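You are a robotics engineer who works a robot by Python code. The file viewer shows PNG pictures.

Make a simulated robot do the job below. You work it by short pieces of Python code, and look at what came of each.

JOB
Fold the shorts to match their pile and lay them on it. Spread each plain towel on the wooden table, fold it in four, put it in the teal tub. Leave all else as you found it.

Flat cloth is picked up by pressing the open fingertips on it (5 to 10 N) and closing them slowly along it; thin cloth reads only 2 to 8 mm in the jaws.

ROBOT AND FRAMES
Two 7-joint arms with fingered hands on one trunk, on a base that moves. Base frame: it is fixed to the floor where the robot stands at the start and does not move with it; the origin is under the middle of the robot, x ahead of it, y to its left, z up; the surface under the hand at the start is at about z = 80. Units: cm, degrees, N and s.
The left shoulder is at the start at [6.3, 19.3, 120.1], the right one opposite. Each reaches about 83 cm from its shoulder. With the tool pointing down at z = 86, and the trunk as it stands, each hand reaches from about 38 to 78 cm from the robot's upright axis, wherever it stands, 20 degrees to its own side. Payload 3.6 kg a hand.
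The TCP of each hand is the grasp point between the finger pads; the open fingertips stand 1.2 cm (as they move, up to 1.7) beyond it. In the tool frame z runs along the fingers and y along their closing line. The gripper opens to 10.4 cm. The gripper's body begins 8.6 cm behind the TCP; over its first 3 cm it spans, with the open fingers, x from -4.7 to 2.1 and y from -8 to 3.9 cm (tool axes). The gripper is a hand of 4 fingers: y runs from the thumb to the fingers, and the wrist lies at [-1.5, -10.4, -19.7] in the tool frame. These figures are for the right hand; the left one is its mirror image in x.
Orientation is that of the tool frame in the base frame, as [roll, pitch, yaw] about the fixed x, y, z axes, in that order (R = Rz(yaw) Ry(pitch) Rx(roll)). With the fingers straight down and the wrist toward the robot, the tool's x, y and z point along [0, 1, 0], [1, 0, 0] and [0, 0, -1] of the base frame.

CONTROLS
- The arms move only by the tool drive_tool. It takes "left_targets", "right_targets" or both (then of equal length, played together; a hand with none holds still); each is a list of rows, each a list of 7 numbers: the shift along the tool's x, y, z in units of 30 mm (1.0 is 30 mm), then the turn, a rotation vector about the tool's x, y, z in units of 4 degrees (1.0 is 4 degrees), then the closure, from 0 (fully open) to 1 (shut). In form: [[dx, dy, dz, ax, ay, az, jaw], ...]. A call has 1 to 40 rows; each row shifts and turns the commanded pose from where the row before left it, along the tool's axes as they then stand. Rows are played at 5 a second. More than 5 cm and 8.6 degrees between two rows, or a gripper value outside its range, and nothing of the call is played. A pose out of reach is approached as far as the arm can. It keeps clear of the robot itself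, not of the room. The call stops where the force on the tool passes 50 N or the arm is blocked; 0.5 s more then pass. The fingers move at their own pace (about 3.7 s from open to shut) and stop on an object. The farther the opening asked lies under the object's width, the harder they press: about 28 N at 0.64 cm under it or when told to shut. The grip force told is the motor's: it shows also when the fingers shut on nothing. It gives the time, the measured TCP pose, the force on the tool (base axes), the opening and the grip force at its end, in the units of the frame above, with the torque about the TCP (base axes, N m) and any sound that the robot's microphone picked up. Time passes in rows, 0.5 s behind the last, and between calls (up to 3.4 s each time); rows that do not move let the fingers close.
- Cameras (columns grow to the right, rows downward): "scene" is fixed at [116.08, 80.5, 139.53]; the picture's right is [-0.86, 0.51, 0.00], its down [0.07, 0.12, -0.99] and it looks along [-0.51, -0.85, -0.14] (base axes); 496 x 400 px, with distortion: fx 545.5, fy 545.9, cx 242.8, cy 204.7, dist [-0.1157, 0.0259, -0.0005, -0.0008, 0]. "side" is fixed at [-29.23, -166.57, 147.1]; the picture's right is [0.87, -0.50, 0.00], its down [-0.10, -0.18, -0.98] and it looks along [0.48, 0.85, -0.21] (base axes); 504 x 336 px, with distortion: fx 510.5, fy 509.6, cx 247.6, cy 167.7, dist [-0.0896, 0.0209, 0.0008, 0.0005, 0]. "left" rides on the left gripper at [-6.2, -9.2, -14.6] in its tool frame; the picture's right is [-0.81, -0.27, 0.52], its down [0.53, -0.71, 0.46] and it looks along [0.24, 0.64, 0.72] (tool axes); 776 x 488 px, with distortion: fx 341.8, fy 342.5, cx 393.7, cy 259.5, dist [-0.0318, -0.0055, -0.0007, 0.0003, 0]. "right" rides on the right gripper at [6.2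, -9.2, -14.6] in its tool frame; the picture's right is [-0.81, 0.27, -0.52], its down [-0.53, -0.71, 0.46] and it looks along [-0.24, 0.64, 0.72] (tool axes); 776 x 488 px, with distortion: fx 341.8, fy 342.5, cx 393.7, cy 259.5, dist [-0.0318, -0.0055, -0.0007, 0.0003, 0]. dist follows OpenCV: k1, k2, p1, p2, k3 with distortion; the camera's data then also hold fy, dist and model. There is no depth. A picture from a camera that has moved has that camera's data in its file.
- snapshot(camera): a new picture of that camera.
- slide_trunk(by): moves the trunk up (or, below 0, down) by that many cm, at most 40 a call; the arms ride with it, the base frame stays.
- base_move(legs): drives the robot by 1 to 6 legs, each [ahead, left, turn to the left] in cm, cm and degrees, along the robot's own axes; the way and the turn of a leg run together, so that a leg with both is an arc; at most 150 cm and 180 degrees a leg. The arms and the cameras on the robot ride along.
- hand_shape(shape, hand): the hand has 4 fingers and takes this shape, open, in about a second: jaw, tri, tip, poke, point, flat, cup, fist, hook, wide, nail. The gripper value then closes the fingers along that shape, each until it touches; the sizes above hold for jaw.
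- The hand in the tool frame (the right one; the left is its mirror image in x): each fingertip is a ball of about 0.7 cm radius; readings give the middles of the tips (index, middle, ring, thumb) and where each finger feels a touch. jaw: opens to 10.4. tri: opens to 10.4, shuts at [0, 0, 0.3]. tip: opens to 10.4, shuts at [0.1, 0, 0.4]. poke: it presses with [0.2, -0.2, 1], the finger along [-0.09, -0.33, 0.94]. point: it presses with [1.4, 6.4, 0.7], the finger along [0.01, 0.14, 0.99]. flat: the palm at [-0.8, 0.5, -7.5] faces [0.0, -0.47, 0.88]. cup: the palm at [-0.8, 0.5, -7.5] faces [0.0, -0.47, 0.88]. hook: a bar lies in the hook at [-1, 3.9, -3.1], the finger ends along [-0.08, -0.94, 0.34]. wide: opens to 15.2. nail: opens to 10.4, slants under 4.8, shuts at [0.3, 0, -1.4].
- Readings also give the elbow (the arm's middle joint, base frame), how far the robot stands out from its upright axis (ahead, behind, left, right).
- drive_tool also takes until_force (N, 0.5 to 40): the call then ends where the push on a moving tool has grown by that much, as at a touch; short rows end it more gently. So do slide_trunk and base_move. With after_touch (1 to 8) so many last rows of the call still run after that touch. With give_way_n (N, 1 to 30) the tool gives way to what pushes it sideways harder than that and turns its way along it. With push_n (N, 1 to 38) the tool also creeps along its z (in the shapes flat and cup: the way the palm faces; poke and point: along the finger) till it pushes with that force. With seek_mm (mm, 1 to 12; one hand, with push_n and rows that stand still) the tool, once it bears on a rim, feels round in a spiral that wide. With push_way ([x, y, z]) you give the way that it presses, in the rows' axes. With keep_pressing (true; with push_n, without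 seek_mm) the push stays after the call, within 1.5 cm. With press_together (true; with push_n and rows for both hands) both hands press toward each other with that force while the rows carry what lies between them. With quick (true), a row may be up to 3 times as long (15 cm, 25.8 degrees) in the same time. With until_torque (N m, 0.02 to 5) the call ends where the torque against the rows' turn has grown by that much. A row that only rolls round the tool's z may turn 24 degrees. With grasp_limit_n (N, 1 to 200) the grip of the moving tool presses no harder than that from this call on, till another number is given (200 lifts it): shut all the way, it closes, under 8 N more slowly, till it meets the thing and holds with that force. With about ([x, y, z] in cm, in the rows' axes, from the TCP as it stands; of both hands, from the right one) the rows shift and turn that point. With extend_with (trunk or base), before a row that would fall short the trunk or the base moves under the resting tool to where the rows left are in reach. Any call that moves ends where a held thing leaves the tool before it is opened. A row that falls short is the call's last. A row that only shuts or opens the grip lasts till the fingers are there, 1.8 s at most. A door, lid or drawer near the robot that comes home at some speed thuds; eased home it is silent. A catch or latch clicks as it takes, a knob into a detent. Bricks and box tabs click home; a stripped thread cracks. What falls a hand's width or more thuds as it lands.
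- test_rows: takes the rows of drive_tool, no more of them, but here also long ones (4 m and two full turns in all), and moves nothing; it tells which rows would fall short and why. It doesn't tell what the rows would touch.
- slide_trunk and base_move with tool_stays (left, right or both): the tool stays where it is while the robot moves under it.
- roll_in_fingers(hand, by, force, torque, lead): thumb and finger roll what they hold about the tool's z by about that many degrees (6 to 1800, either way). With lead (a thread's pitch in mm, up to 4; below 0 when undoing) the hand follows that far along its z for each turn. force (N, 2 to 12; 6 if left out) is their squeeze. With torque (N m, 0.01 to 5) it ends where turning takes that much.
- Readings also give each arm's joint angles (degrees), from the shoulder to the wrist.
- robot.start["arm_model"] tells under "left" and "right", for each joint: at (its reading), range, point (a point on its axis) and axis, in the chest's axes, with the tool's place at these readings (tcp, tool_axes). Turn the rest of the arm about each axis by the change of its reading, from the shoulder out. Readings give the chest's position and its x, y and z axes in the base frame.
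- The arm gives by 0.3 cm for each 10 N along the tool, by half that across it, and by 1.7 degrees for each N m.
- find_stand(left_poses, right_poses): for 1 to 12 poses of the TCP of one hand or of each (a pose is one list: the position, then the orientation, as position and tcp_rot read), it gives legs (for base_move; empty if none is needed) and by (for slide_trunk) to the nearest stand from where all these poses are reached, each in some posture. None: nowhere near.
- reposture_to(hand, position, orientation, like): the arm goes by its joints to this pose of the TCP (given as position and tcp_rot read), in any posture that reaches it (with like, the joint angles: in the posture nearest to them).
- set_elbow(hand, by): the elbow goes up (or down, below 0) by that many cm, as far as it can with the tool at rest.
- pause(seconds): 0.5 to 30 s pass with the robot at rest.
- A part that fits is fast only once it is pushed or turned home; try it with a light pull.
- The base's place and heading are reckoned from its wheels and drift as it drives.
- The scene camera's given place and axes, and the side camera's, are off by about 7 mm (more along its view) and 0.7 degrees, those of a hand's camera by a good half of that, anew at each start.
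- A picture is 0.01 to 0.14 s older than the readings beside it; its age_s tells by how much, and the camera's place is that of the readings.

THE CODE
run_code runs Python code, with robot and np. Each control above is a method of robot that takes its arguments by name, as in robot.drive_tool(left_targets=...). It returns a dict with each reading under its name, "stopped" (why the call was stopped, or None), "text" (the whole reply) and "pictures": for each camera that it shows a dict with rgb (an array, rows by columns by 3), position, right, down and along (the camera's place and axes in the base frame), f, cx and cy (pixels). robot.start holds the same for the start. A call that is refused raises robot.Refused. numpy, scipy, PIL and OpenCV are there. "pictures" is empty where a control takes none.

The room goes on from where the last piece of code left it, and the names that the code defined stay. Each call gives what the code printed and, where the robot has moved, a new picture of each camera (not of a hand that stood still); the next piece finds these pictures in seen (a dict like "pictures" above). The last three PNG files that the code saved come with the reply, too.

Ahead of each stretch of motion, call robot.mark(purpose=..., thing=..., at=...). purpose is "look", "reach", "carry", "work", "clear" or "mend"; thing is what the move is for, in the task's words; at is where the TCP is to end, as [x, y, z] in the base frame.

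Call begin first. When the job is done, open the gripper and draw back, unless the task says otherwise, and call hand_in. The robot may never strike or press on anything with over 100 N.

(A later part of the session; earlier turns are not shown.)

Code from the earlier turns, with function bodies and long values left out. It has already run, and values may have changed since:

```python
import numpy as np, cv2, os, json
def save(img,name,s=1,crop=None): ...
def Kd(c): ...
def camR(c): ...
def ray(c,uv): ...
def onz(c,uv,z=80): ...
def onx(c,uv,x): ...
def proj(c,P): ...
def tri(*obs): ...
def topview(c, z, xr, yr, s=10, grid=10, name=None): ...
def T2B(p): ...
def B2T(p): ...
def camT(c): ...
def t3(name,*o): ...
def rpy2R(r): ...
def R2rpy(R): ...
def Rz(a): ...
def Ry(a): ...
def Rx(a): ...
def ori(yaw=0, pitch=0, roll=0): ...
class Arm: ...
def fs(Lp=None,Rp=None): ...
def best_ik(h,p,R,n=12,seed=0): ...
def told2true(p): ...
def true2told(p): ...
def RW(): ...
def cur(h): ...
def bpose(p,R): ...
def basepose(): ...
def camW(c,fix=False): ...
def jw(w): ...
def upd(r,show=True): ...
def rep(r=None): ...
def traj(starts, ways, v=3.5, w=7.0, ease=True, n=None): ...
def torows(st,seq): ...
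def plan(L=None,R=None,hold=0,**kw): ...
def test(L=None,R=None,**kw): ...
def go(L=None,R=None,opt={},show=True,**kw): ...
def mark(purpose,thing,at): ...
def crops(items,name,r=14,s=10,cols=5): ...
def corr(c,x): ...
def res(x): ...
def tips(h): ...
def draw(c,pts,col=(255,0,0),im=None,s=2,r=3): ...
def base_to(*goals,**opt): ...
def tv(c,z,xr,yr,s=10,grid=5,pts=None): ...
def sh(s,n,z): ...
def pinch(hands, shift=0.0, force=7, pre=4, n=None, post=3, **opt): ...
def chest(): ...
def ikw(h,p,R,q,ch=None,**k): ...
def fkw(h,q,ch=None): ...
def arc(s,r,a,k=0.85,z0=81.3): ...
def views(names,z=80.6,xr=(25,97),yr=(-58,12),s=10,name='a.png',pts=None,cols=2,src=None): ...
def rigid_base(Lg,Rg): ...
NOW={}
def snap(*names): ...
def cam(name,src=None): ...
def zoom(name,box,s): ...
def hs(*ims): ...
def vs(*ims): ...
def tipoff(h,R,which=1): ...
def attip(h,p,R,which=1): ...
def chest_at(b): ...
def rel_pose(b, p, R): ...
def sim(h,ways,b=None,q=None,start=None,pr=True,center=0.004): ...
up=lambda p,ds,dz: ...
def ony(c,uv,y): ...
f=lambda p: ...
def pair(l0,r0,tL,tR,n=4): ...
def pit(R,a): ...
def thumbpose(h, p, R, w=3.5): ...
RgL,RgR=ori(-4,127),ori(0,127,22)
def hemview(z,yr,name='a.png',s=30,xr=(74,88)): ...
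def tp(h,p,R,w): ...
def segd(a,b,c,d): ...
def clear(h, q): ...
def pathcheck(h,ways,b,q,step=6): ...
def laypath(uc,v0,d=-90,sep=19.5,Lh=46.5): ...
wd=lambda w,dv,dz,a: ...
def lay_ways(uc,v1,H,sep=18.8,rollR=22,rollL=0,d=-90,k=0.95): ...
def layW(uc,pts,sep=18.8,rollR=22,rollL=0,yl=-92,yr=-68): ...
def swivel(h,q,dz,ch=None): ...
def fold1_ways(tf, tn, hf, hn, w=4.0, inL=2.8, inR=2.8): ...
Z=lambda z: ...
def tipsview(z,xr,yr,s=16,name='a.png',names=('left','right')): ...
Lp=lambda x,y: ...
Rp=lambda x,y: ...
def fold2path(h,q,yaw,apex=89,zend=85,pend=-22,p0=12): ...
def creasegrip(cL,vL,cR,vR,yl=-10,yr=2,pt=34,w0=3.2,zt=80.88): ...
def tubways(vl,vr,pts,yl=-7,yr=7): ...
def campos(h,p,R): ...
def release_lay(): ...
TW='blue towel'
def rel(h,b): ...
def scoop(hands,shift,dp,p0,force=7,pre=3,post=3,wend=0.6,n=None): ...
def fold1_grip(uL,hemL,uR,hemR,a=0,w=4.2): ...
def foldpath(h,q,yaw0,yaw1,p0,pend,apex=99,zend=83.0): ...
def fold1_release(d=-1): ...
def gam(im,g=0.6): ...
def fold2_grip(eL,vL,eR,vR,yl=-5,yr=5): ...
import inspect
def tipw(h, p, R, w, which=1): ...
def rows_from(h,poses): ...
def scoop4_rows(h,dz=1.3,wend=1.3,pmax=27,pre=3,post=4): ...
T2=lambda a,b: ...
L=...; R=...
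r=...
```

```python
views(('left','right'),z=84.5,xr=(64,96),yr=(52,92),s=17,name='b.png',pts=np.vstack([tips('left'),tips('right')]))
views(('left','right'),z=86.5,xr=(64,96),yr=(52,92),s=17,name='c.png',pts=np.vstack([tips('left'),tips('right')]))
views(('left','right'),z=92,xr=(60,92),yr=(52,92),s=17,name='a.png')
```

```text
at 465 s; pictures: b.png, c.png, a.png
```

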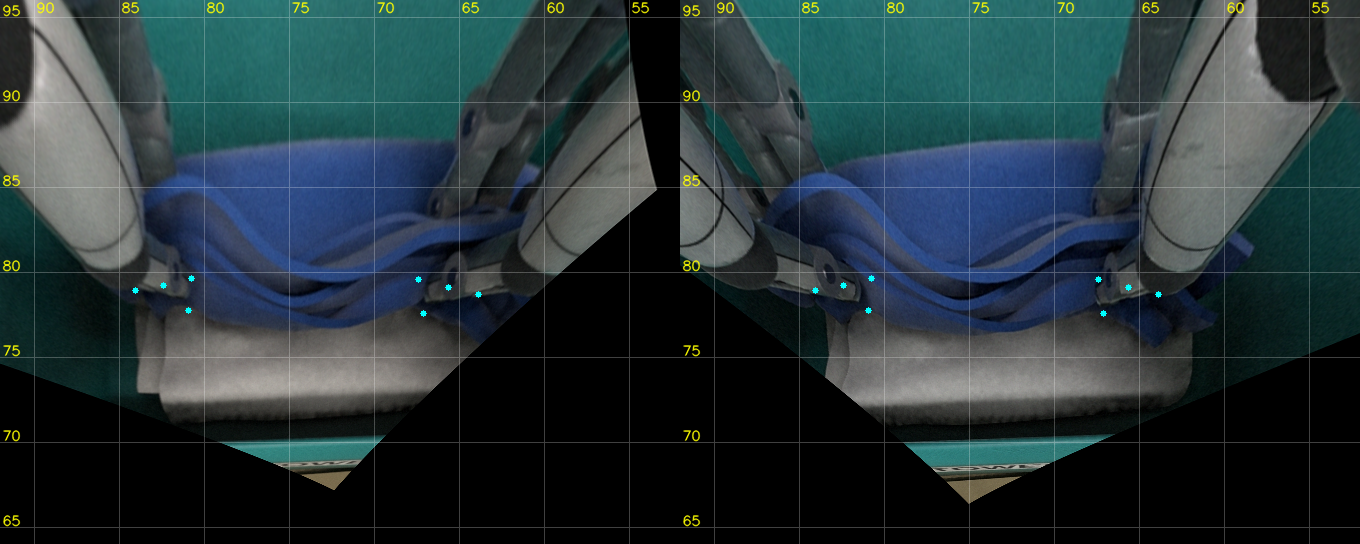

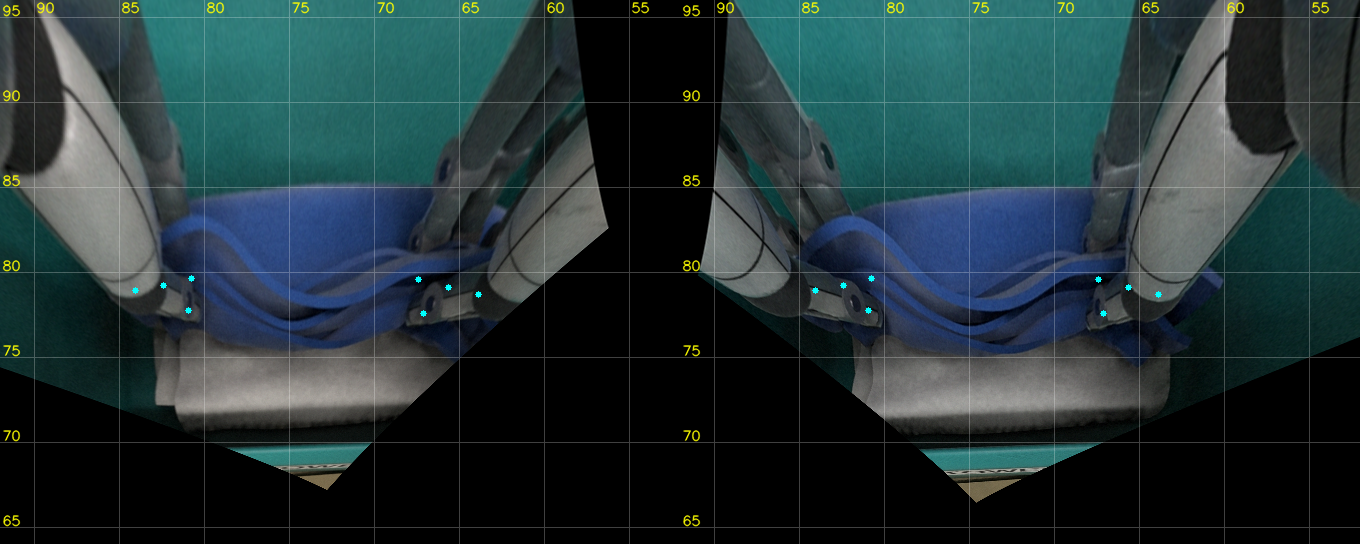

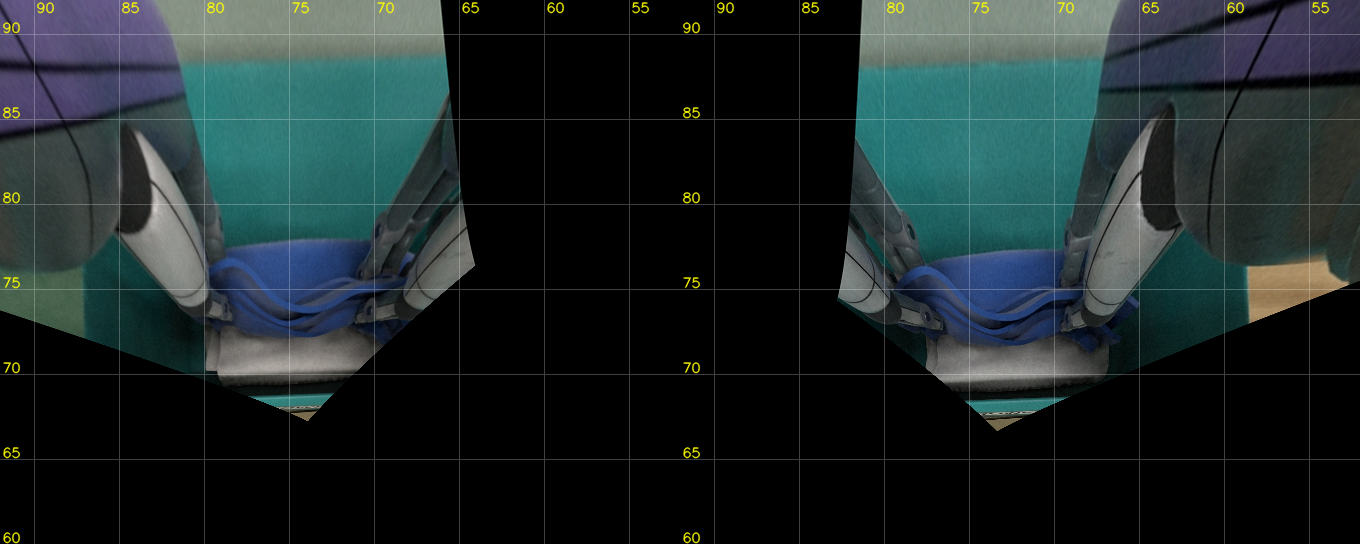

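```python
W={}
for h,y in (('left',-2),('right',5)):
    p,R=cur(h)
    W[h]=[(p+[-1.2,0,0.1],ori(y,5),jw(1.8)),(p+[-2.3,0,0.4],ori(y,0),jw(3.4)),(p+[-3.0,0,0.6],ori(y,-4),jw(4.0))]
r=test(W['left'],W['right'],n=9,ease=False,hold=1)
if 'every row' in r['text']:
    mark('clear',TW,W['left'][-1][0])
    r=go(W['left'],W['right'],n=9,ease=False,hold=1)
    snap(); print(tips('left').round(1)); print(tips('right').round(1))
    save(np.vstack([gam(NOW['left']['rgb'],0.6),gam(NOW['right']['rgb'],0.6)]),'a.png',s=1.3)
    views(('left','right'),z=85.5,xr=(64,96),yr=(52,92),s=17,name='b.png',pts=np.vstack([tips('left'),tips('right')]))
```

```text
10 rows: every row is in reach
left fingertips at the last pose, as now bent (base frame): [[102.1, 44.1, 86.5], [102.4, 45.7, 86.6], [102.8, 47.4, 86.8], [100.4, 44.9, 86.8]]
right fingertips at the last pose, as now bent (base frame): [[96.8, 31.9, 86.4], [95.7, 30.4, 86.6], [94.7, 28.9, 86.9], [94.9, 32.4, 86.8]]
10 rows
left [75.3 81.3 87. ] z [-0.07  0.   -1.  ] y [ 1.   -0.03 -0.07] F [ 0.6  0.5 -0.1] w 3.94 g 0.1 q [87, 49, -74, 99, 46, -65, 52]
right [75.2 66.6 87. ] z [-0.07 -0.01 -1.  ] y [ 0.99  0.09 -0.07] F [ 0.2 -0.1  0. ] w 3.88 g 0.1 q [82, 9, -66, 83, 27, -83, 57]
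t 467.5 base [18.3 61.4  0.3] chest [45.16, 47.39, 120.79] [0.8318, -0.352, -0.4292] out [64.0, 26.0, 48.0, 29.0]
[[77.9 80.6 86.4]
 [78.  82.3 86.3]
 [78.1 83.9 86.7]
 [72.6 81.3 86.9]]
[[77.9 67.5 86.4]
 [78.  65.7 86.4]
 [78.2 64.2 86.8]
 [72.4 66.4 87. ]]
at 468 s; pictures: scene, right, left, side, a.png, b.png
```

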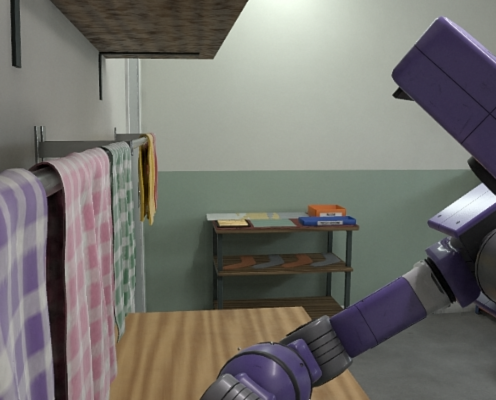

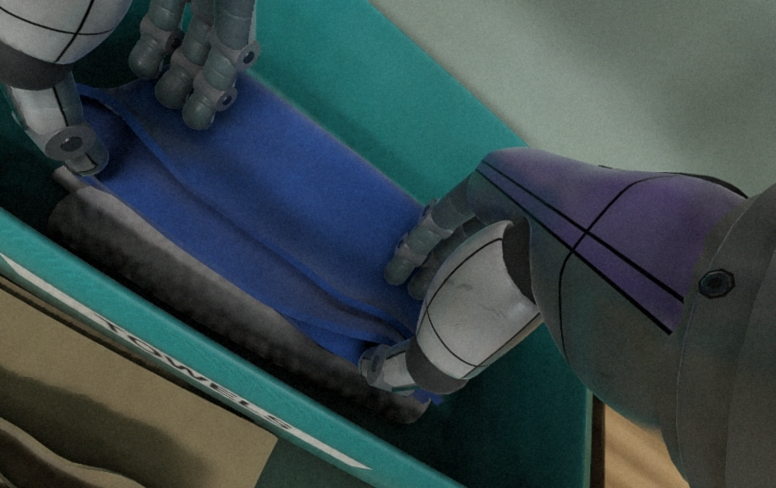

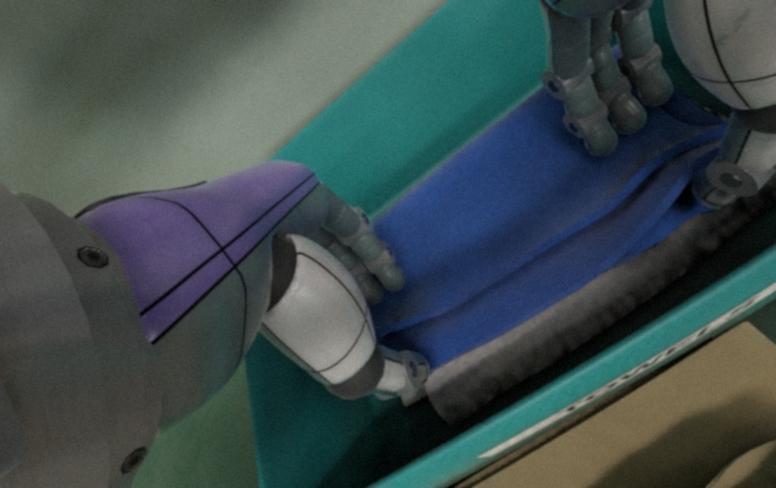

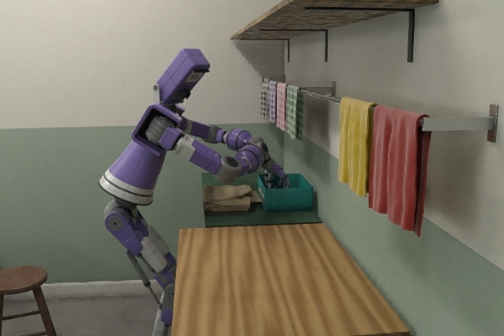

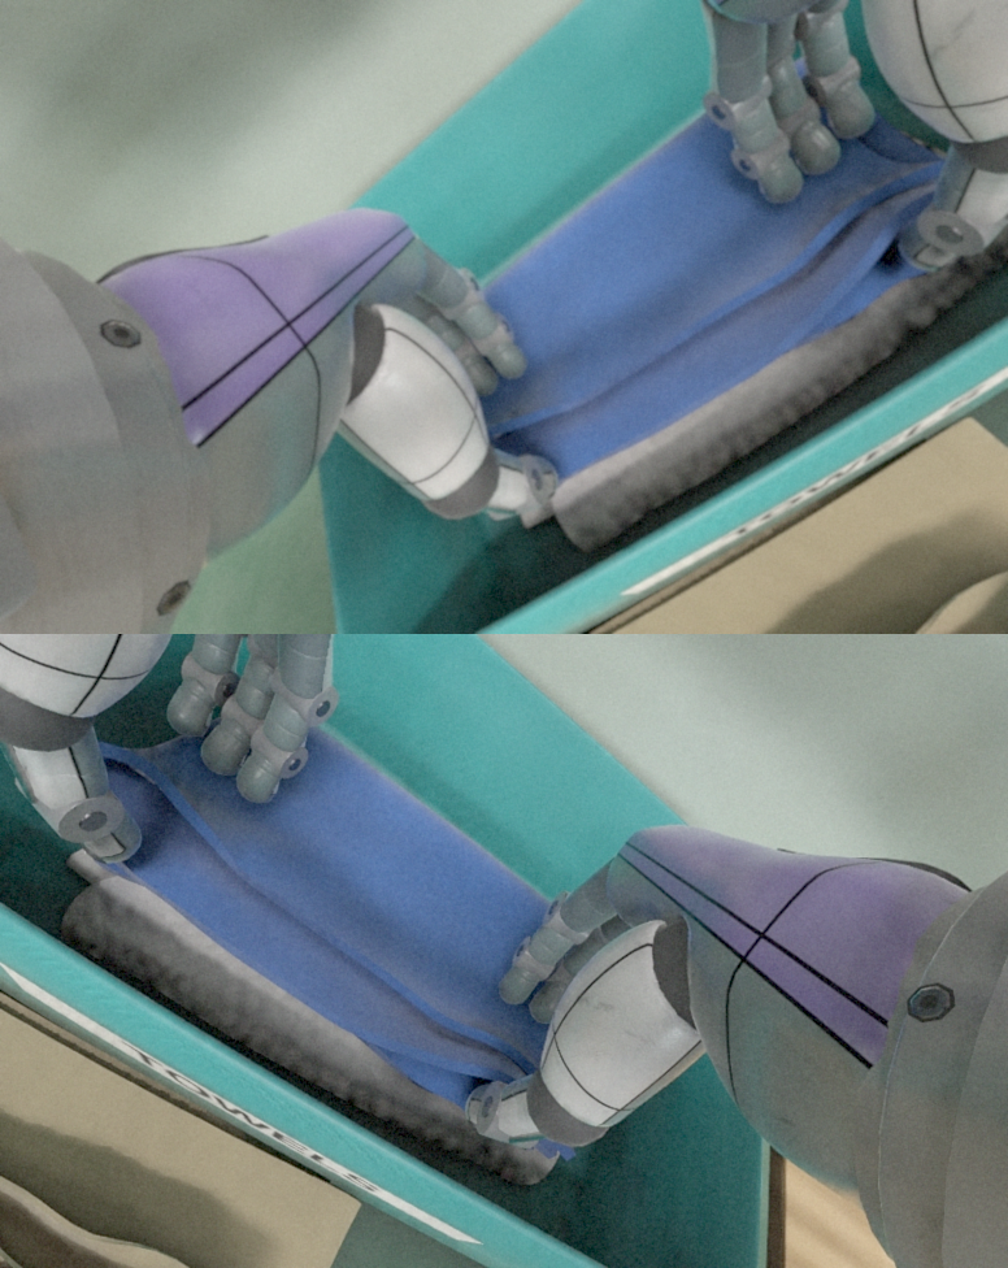

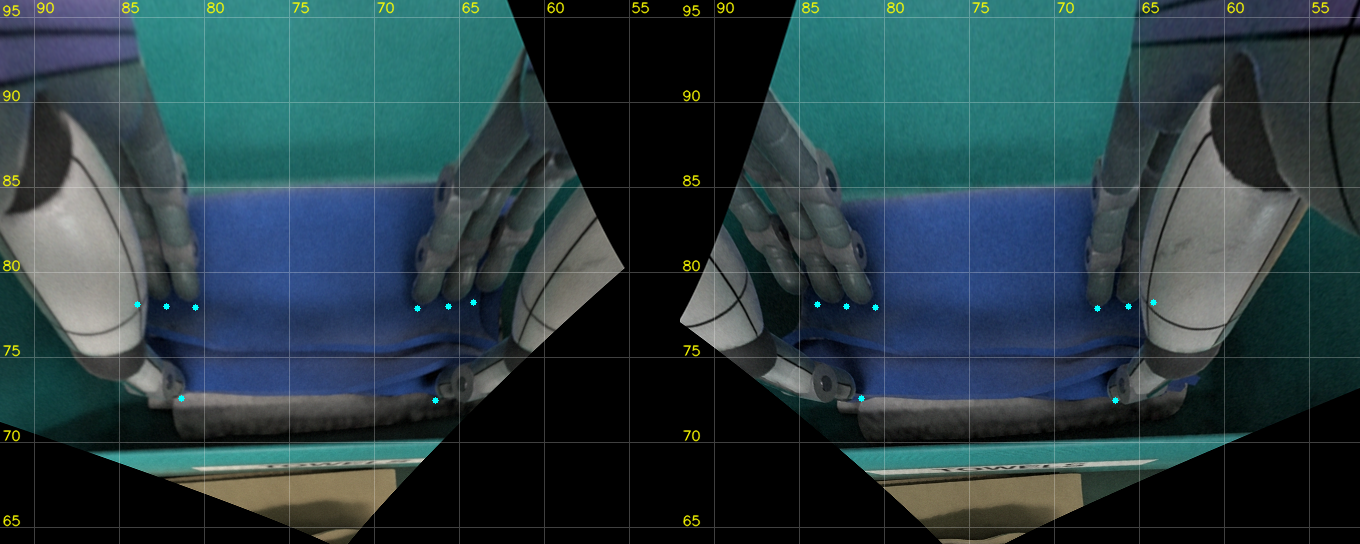

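```python
W={}
for h,y,dv in (('left',-2,-1.5),('right',5,-2.5)):
    p,R=cur(h)
    W[h]=[(p+[-0.3,0,1.6],ori(y,-6),jw(4.2)),(p+[0.0,0,6],ori(y,-4),jw(4.2)),(p+[-1.5,dv,13],ori(y,8),jw(3.5))]
r=test(W['left'],W['right'],v=2.0)
if 'every row' in r['text']:
    mark('clear',TW,W['left'][-1][0])
    r=go(W['left'],W['right'],v=2.0)
    snap()
    save(np.vstack([gam(NOW['left']['rgb'],0.6),gam(NOW['right']['rgb'],0.6)]),'a.png',s=1.3)
    views(('left','right'),z=86,xr=(64,96),yr=(52,92),s=17,name='b.png')
for M in (RgL,RgR): print(M.round(2), np.degrees(np.arctan2(M[2,1],np.hypot(M[0,1],M[1,1]))))
```

```text
9 rows: every row is in reach
left fingertips at the last pose, as now bent (base frame): [[101.4, 42.6, 99.9], [102.1, 44.1, 99.9], [102.9, 45.7, 100.3], [96.8, 45.4, 99.3]]
right fingertips at the last pose, as now bent (base frame): [[95.8, 29.6, 99.9], [95.2, 28.0, 99.9], [94.7, 26.5, 100.3], [90.4, 30.7, 99.2]]
9 rows
left [ 73.7  79.9 100. ] z [ 0.14 -0.01 -0.99] y [ 0.99 -0.03  0.14] F [ 0.4  0.3 -0.1] w 3.47 g 0.2 q [95, 55, -69, 117, 44, -74, 60]
right [ 73.7  64.1 100. ] z [ 0.14  0.01 -0.99] y [0.99 0.08 0.14] F [ 0.1 -0.1  0.1] w 3.5 g 0.0 q [89, 17, -63, 106, 26, -95, 62]
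t 470.0 base [18.3 61.4  0.3] chest [45.14, 47.4, 120.87] [0.8324, -0.3521, -0.428] out [61.0, 26.0, 50.0, 32.0]
[[ 0.07 -0.6   0.8 ]
 [ 1.    0.04 -0.06]
 [ 0.    0.8   0.6 ]] 52.999999999999986
[[-0.3  -0.6   0.74]
 [ 0.93  0.    0.37]
 [-0.23  0.8   0.56]] 52.999999999999986
at 470 s; pictures: scene, right, left, side, a.png, b.png
```

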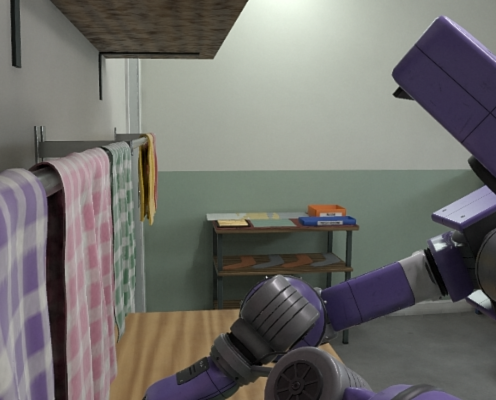

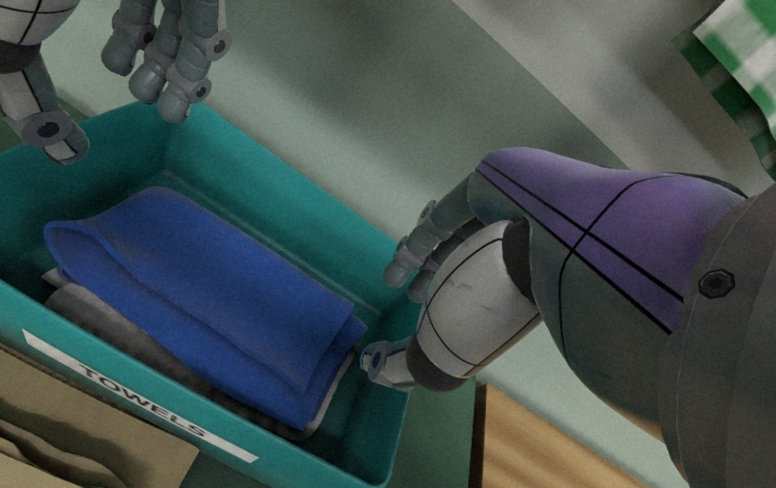

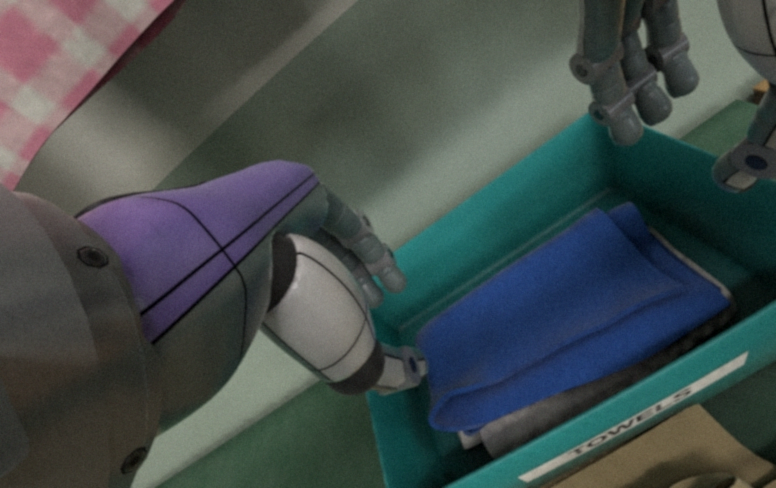

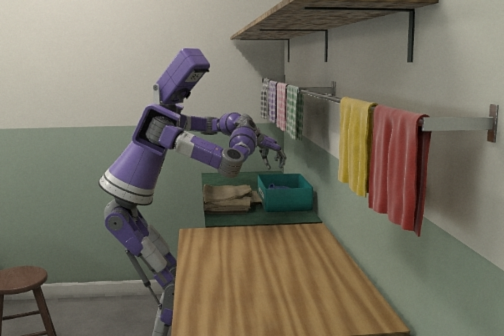

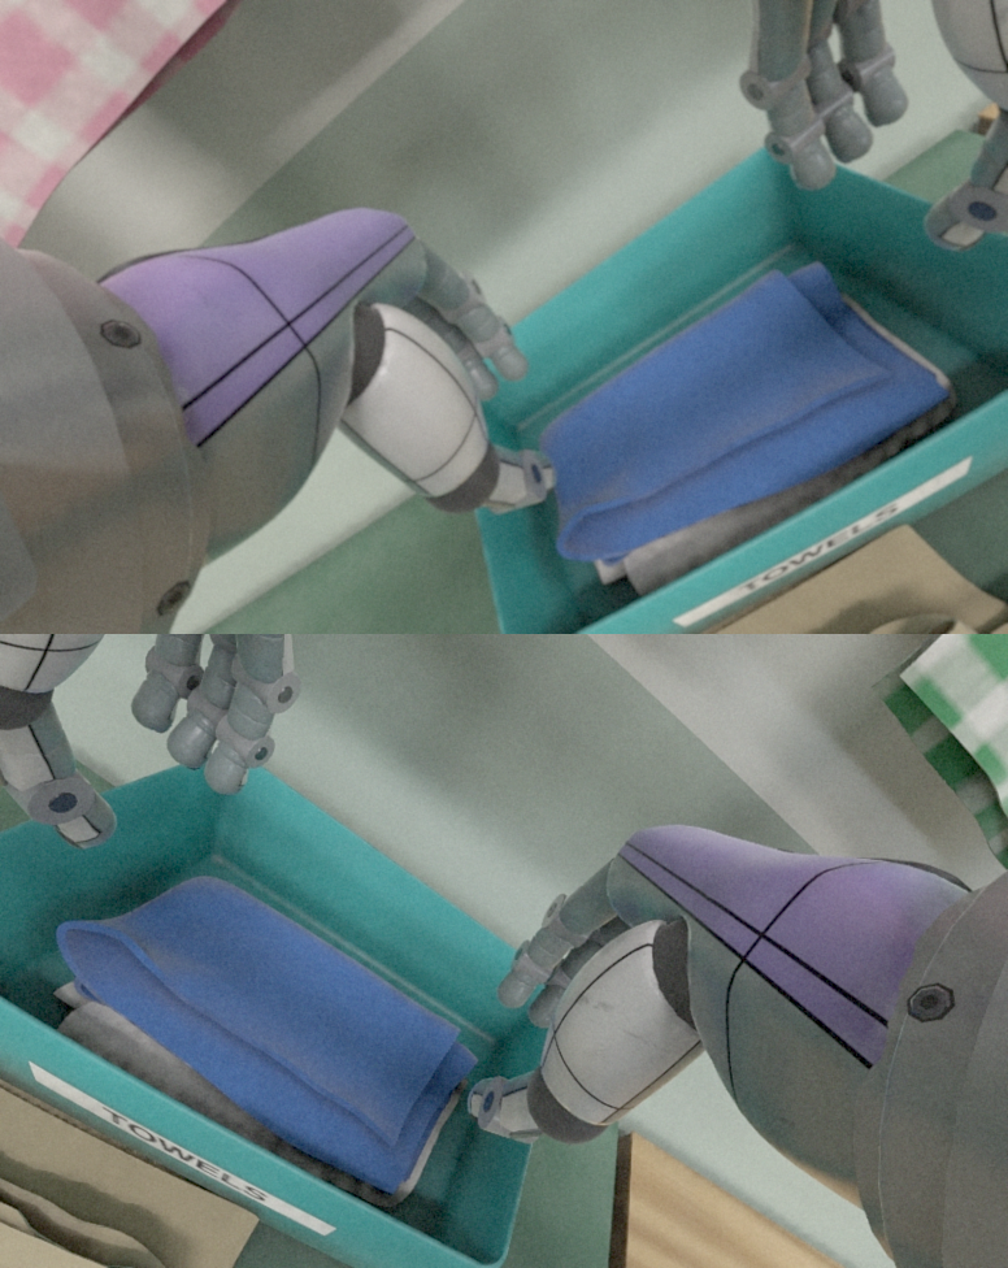

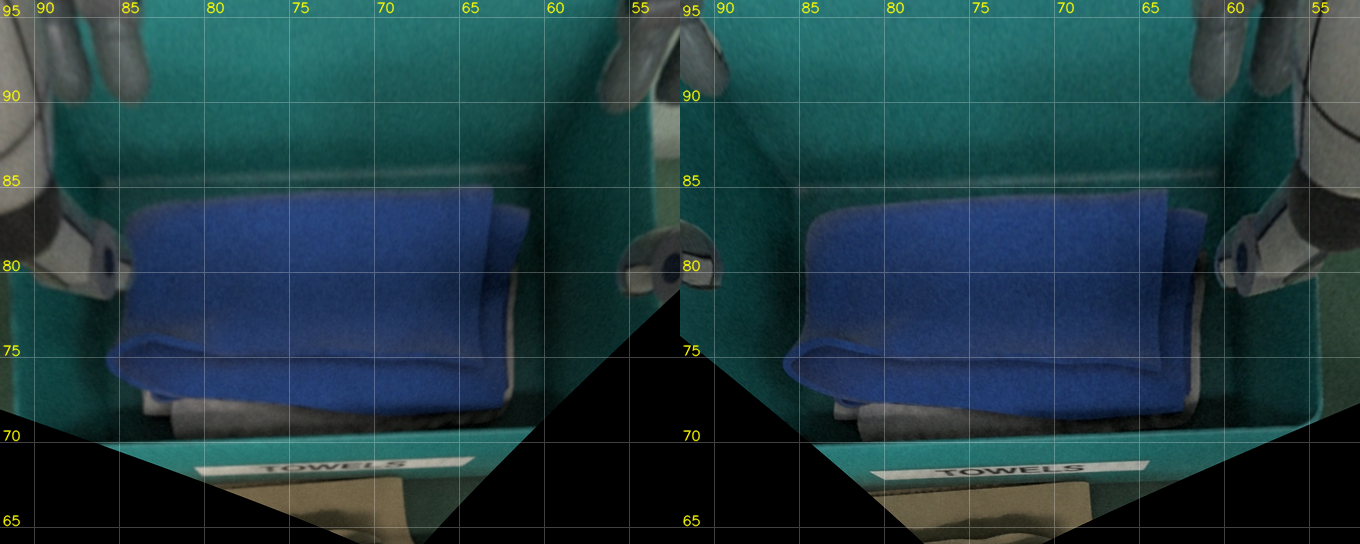

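```python
TW='yellow towel'
vc=-35.5; b=(15,-28.5,0)
for h,sg,Rg in (('left',1,RgL),('right',-1,RgR)):
    ways=[((71,vc+sg*10.5,107),ori(-sg*16,62)),((72.5,vc+sg*9.5,112.5),ori(-sg*6,125)),thumbpose(h,(81,vc+sg*8,112.2),Rg),thumbpose(h,(82,vc+sg*9.5,116.8),Rg),((76,vc+sg*9,120),ori(-4 if sg>0 else 0,115,0 if sg>0 else 22)),((70.5,vc+sg*9.1,133),ori(-4 if sg>0 else 0,85,0 if sg>0 else 22))]
    sim(h,ways,b=b)
```

```text
  left [ 71. -25. 107.] q [75, 43, -72, 126, -36, -60, 87] err 0.0 elbow [ 41.  10. 105.]
  left [ 72. -26. 112.] q [72, 18, -74, 74, -116, -88, 133] err 0.0 elbow [ 44.  -2. 100.]
  left [ 79. -27. 114.] q [80, 5, -73, 46, -115, -92, 145] err 0.0 elbow [ 47.  -9. 103.]
  left [ 80. -26. 119.] q [83, 10, -71, 54, -113, -86, 143] err 0.0 elbow [ 48.  -7. 104.]
  left [ 76. -26. 120.] q [77, 21, -68, 88, -102, -71, 121] err 0.0 elbow [ 46.  -1. 102.]
  left [ 70. -26. 133.] q [86, 21, -50, 126, -34, -70, 57] err 0.0 elbow [ 48.  -0. 107.]
  right [ 71. -46. 107.] q [54, 64, -46, 127, -39, -37, 98] err 0.0 elbow [ 30. -75. 107.]
  right [ 72. -45. 112.] q [57, 30, -48, 81, -129, -79, 152] err 0.0 elbow [ 38. -62.  97.]
  right [ 79. -44. 114.] q [81, 29, -73, 54, -124, -88, 171] err 0.0 elbow [ 45. -61. 105.]
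  right [ 80. -45. 119.] q [87, 33, -77, 58, -119, -85, 171] err 0.0 elbow [ 46. -63. 108.]
  right [ 76. -44. 120.] q [84, 49, -75, 90, -108, -69, 157] err 0.0 elbow [ 41. -69. 109.]
  right [ 70. -45. 133.] q [101, 69, -65, 128, -33, -40, 113] err 0.0 elbow [ 35. -76. 118.]
at 470 s; pictures: none, as the robot has not moved
```

```python
mark('reach',TW,(79,-26,117))
r=base_to((8.6,53,0),(8.8,15,0),(15,-28.5,0))
snap()
save(np.vstack([gam(NOW['left']['rgb'],0.7),gam(NOW['right']['rgb'],0.7)]),'a.png',s=1.0)
```

```text
left [70.2 -8.9 99.9] z [ 0.14 -0.01 -0.99] y [ 0.99 -0.03  0.14] F [0.3 0.5 0. ] w 3.47 g 0.1 q [95, 55, -69, 117, 44, -74, 60]
right [ 70.1 -24.7  99.9] z [ 0.14  0.01 -0.99] y [0.99 0.08 0.14] F [ 0.3 -0.2 -0.1] w 3.5 g 0.0 q [89, 17, -63, 106, 26, -95, 62]
t 478.9 base [ 14.8 -27.1  -0.1] chest [7.0, -32.5, 120.87] [0.8304, -0.3565, -0.4282] out [61.0, 26.0, 50.0, 32.0]
at 479 s; pictures: scene, right, left, side, a.png
```

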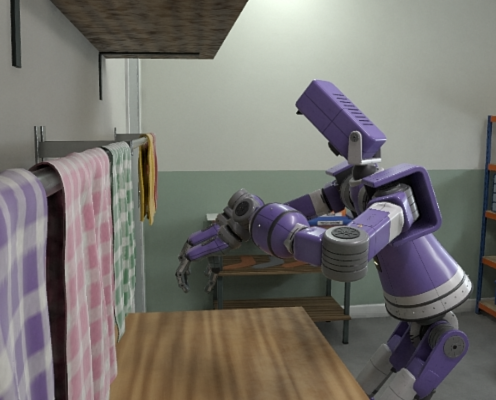

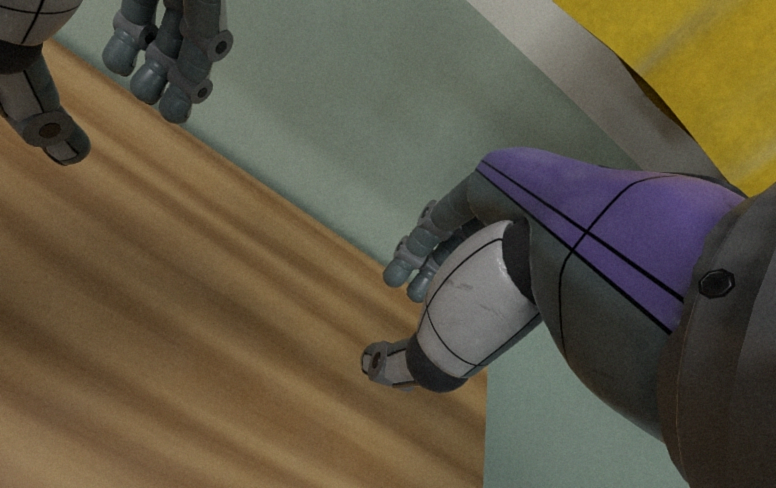

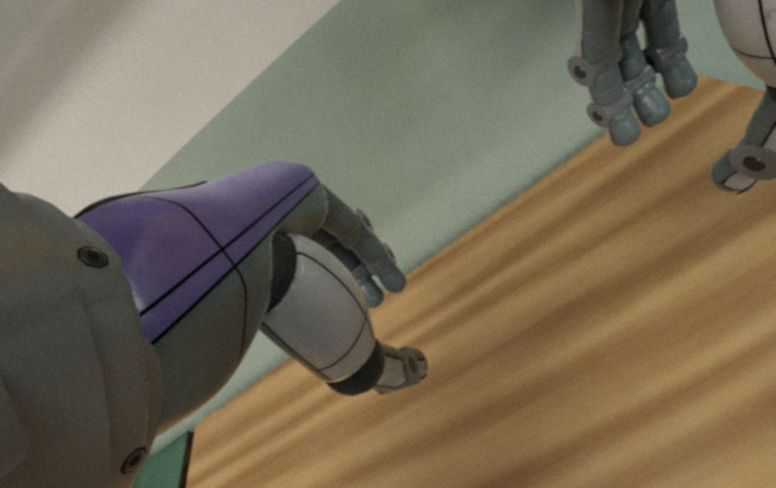

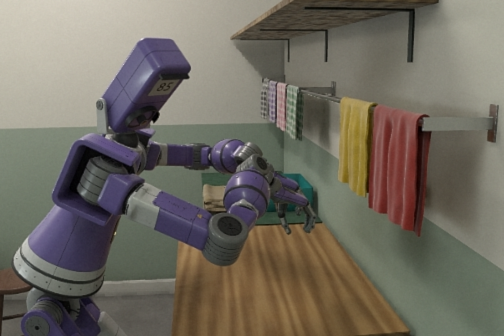

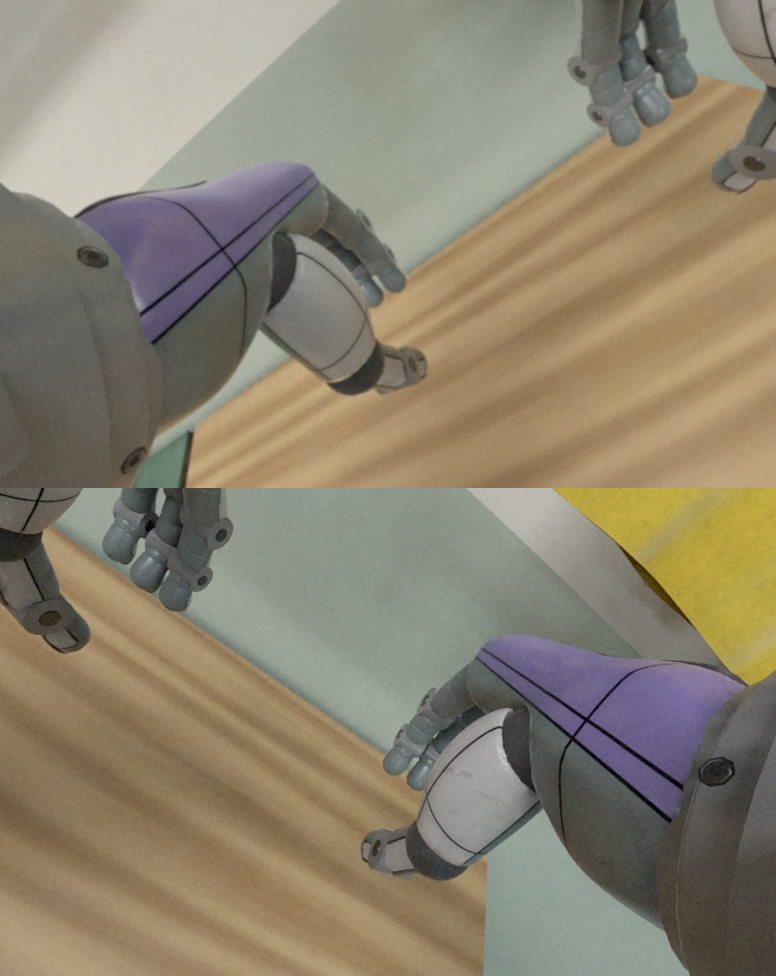

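```python
vc=-34.5
L=[((70.5,vc+13,106),ori(-14,62),jw(3.5)),((72.5,vc+9.5,112.5),ori(-6,125),jw(3.5))]
R=[((70.5,vc-7,106),ori(14,62),jw(3.5)),((72.5,vc-9.5,112.5),ori(6,125),jw(3.5))]
r=test(L,R)
if 'every row' in r['text']:
    mark('reach',TW,(79,vc+9.5,117))
    r=go(L,R)
    snap(); hemview(113.9,(-54,-16),s=30)
    save(np.vstack([gam(NOW['left']['rgb'],0.7),gam(NOW['right']['rgb'],0.7)]),'b.png',s=1.3)
```

```text
19 rows: every row is in reach
left fingertips at the last pose, as now bent (base frame): [[55.5, -51.5, 114.8], [56.3, -50.1, 114.8], [56.9, -48.4, 114.6], [58.2, -52.4, 110.6]]
right fingertips at the last pose, as now bent (base frame): [[48.4, -68.1, 114.8], [47.9, -69.7, 114.8], [47.1, -71.2, 114.6], [50.9, -69.5, 110.7]]
19 rows
left [ 72.5 -25.1 112.6] z [ 0.81 -0.09  0.58] y [-0.57  0.06  0.82] F [ 0.   0.2 -0.1] w 3.47 g 0.1 q [74, 18, -77, 72, -114, -90, 133]
right [ 72.5 -44.  112.5] z [0.81 0.09 0.58] y [-0.57 -0.06  0.82] F [ 0.3 -0.1  1.3] w 3.5 g 0.1 q [60, 32, -52, 80, -126, -81, 152]
t 483.1 base [ 14.8 -27.1  -0.1] chest [6.95, -32.56, 120.87] [0.8306, -0.3565, -0.4279] out [61.0, 26.0, 33.0, 42.0]
at 483 s; pictures: scene, right, left, side, a.png, b.png
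```

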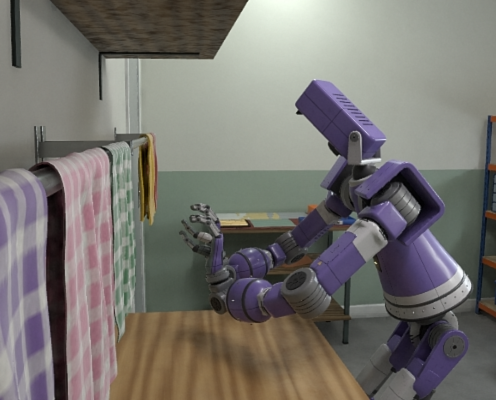

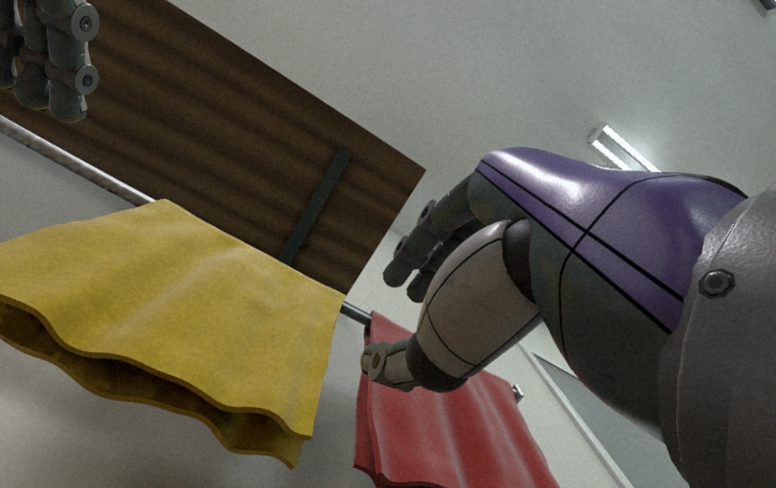

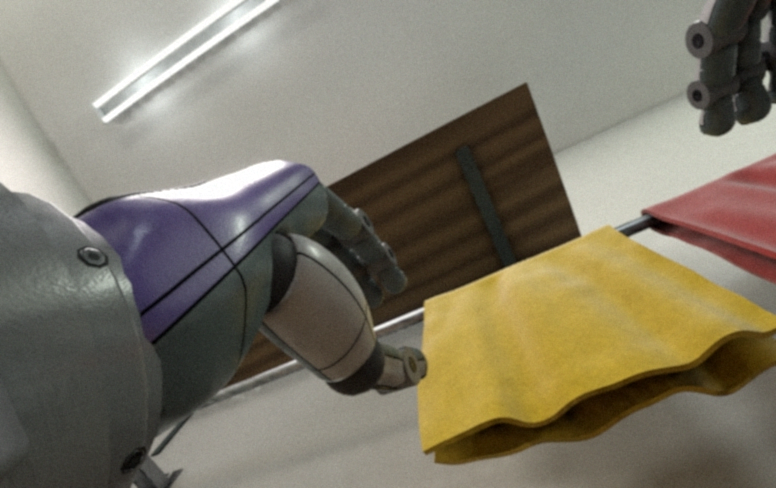

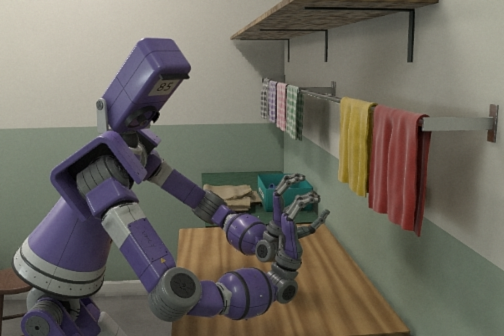

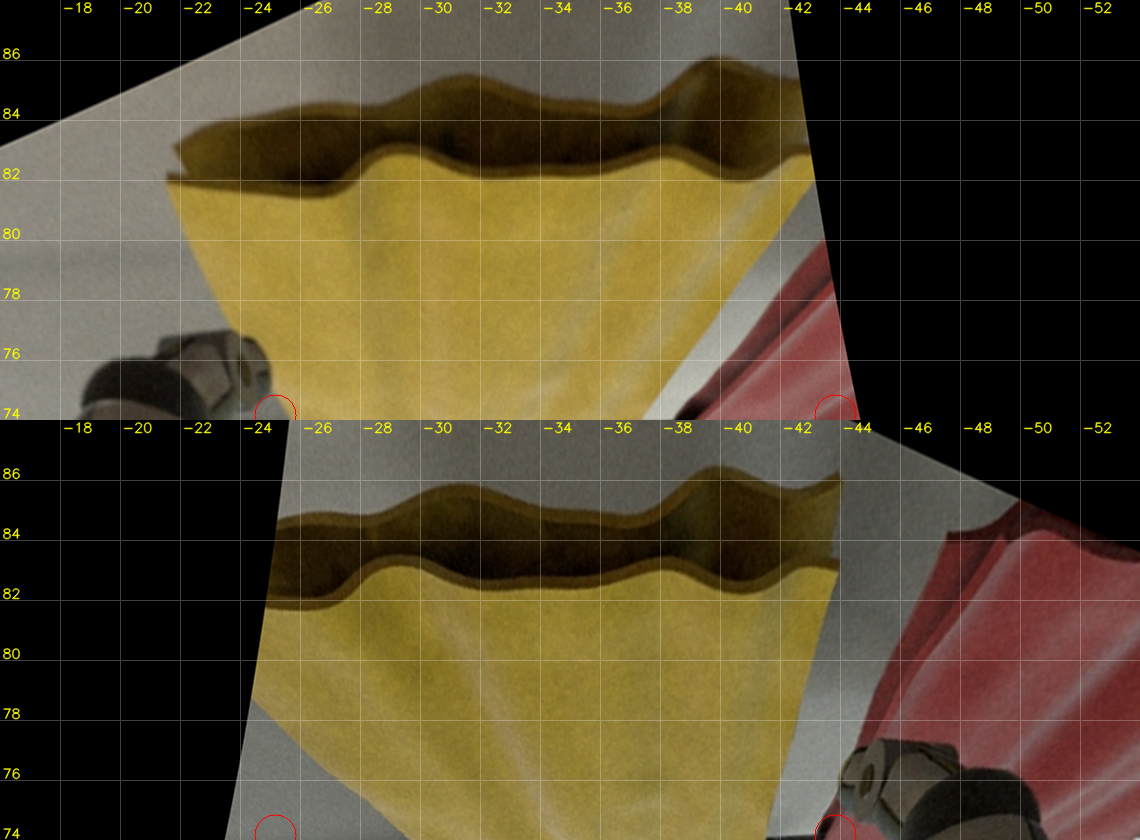

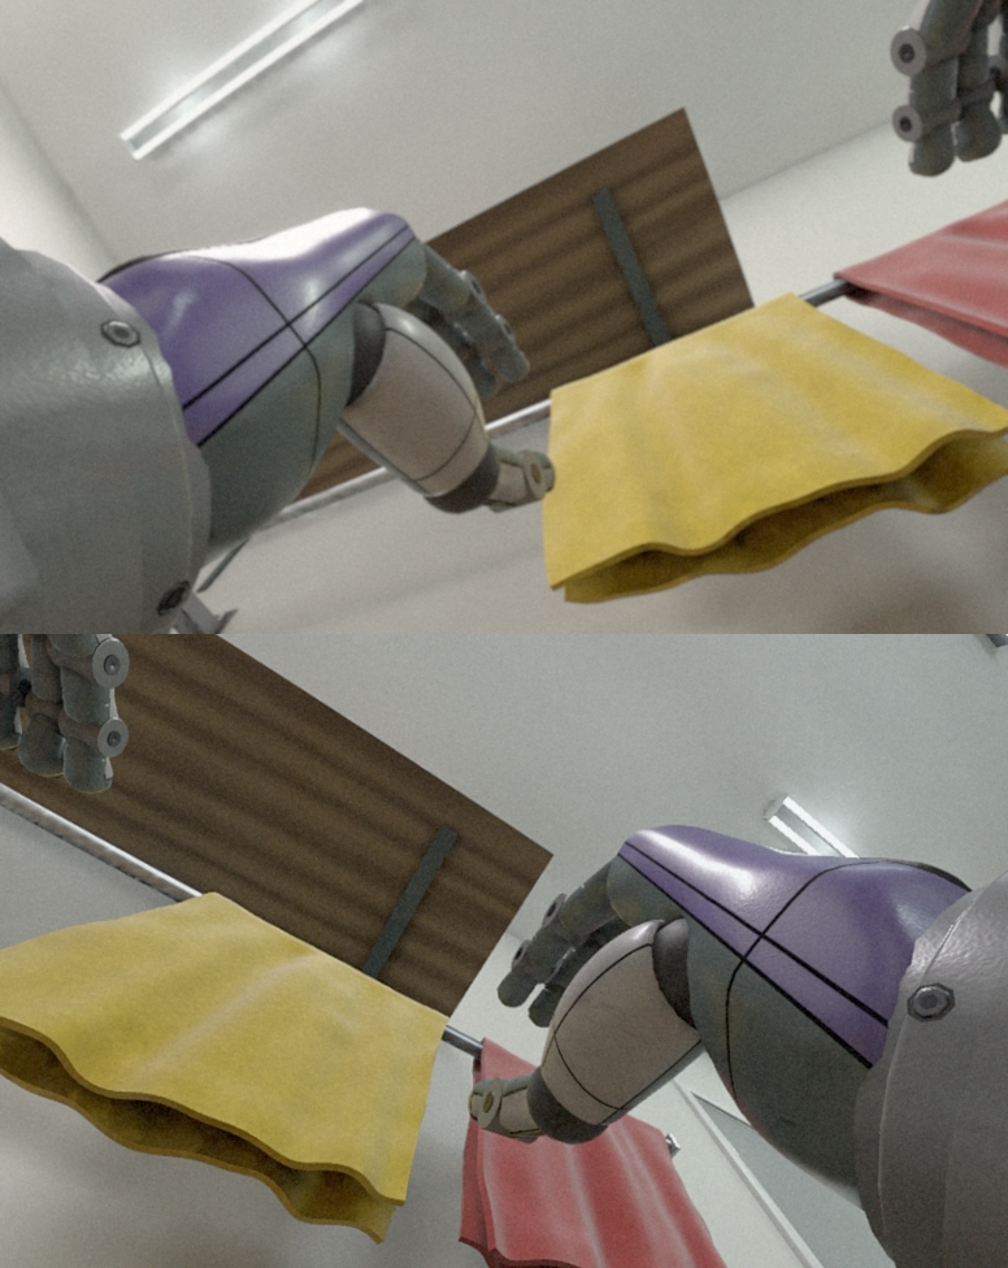

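```python
L=[tp('left',(80.0,-25.8,111.2),RgL,3.5),tp('left',(83.0,-26.0,112.2),RgL,3.5),tp('left',(84.0,-25.6,116.8),RgL,3.5),tp('left',(83.7,-24.3,117.0),RgL,3.5)]
R=[tp('right',(80.5,-41.3,111.2),RgR,3.5),tp('right',(83.8,-40.4,112.2),RgR,3.5),tp('right',(84.8,-40.6,116.8),RgR,3.5),tp('right',(84.5,-41.3,117.0),RgR,3.5)]
r=test(L,R,v=1.6)
sim('left',L); sim('right',R)
for b in ((17.3,-27.1,0),(17,-27.5,-5)):
    print(b); sim('left',L,b=b); sim('right',R,b=b)
```

```text
12 rows: right hand would fall short: row 8 (row 8: joint 7 at its end (1 is at the shoulder); short by 0.5 cm and 0.0 degrees; another posture of the arm reaches the last pose; with extend_with the robot looks for a place from which the rows are in reach)
left fingertips at the last pose, as now bent (base frame): [[64.6, -54.5, 121.0], [65.3, -53.0, 121.0], [65.8, -51.3, 120.7], [67.4, -55.3, 116.9]]
right fingertips at the last pose, as now bent (base frame): [[58.8, -69.5, 121.0], [58.7, -71.2, 121.3], [58.2, -72.7, 121.5], [61.5, -71.3, 117.1]]
  left [ 78. -26. 113.] q [80, 6, -75, 48, -114, -93, 144] err 0.0 elbow [ 47.  -7. 102.]
  left [ 81. -26. 114.] q [84, -1, -74, 31, -112, -95, 153] err 0.0 elbow [ 48. -11. 105.]
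  left [ 82. -25. 119.] q [87, 3, -74, 41, -111, -89, 148] err 0.0 elbow [ 49.  -9. 106.]
  left [ 82. -24. 119.] q [87, 7, -73, 45, -110, -88, 147] err 0.0 elbow [ 49.  -7. 106.]
  right [ 79. -41. 113.] q [80, 28, -70, 53, -127, -88, 171] err 0.0 elbow [ 45. -59. 104.]
  right [ 82. -40. 114.] q [97, 21, -112, 40, -91, -101, 171] err 0.5 elbow [ 49. -55. 110.]
  right [ 83. -41. 119.] q [102, 23, -112, 44, -90, -98, 171] err 0.3 elbow [ 50. -56. 112.]
  right [ 83. -41. 119.] q [103, 24, -112, 46, -90, -98, 171] err 0.2 elbow [ 50. -57. 113.]
(17.3, -27.1, 0)
  left [ 78. -26. 113.] q [77, 11, -76, 58, -114, -92, 138] err 0.0 elbow [ 49.  -5. 101.]
  left [ 81. -26. 114.] q [81, 6, -75, 47, -113, -92, 144] err 0.0 elbow [ 50.  -7. 103.]
  left [ 82. -25. 119.] q [84, 9, -73, 54, -111, -87, 141] err 0.0 elbow [ 51.  -6. 105.]
  left [ 82. -24. 119.] q [84, 12, -73, 57, -111, -86, 141] err 0.0 elbow [ 51.  -4. 105.]
  right [ 79. -41. 113.] q [72, 31, -61, 63, -133, -83, 169] err 0.0 elbow [ 45. -60. 102.]
  right [ 82. -40. 114.] q [81, 26, -70, 52, -127, -87, 171] err 0.0 elbow [ 48. -58. 104.]
  right [ 83. -41. 119.] q [85, 29, -70, 56, -124, -81, 170] err 0.0 elbow [ 49. -59. 106.]
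  right [ 83. -41. 119.] q [85, 30, -71, 58, -124, -81, 170] err 0.0 elbow [ 48. -60. 107.]
(17, -27.5, -5)
  left [ 78. -26. 113.] q [76, 18, -74, 65, -113, -92, 135] err 0.0 elbow [ 49.  -4. 101.]
  left [ 81. -26. 114.] q [79, 14, -73, 55, -112, -92, 141] err 0.0 elbow [ 51.  -6. 102.]
  left [ 82. -25. 119.] q [83, 17, -72, 61, -110, -87, 138] err 0.0 elbow [ 52.  -5. 104.]
  left [ 82. -24. 119.] q [82, 20, -71, 64, -110, -86, 138] err 0.0 elbow [ 51.  -3. 104.]
  right [ 79. -41. 113.] q [77, 23, -66, 55, -133, -85, 171] err 0.0 elbow [ 45. -59. 103.]
  right [ 82. -40. 114.] q [93, 17, -100, 41, -103, -97, 171] err 0.1 elbow [ 49. -56. 108.]
  right [ 83. -41. 119.] q [98, 20, -99, 46, -102, -92, 170] err 0.0 elbow [ 50. -57. 111.]
  right [ 83. -41. 119.] q [98, 21, -99, 48, -103, -92, 170] err 0.0 elbow [ 49. -58. 111.]
at 483 s; pictures: scene, side
```

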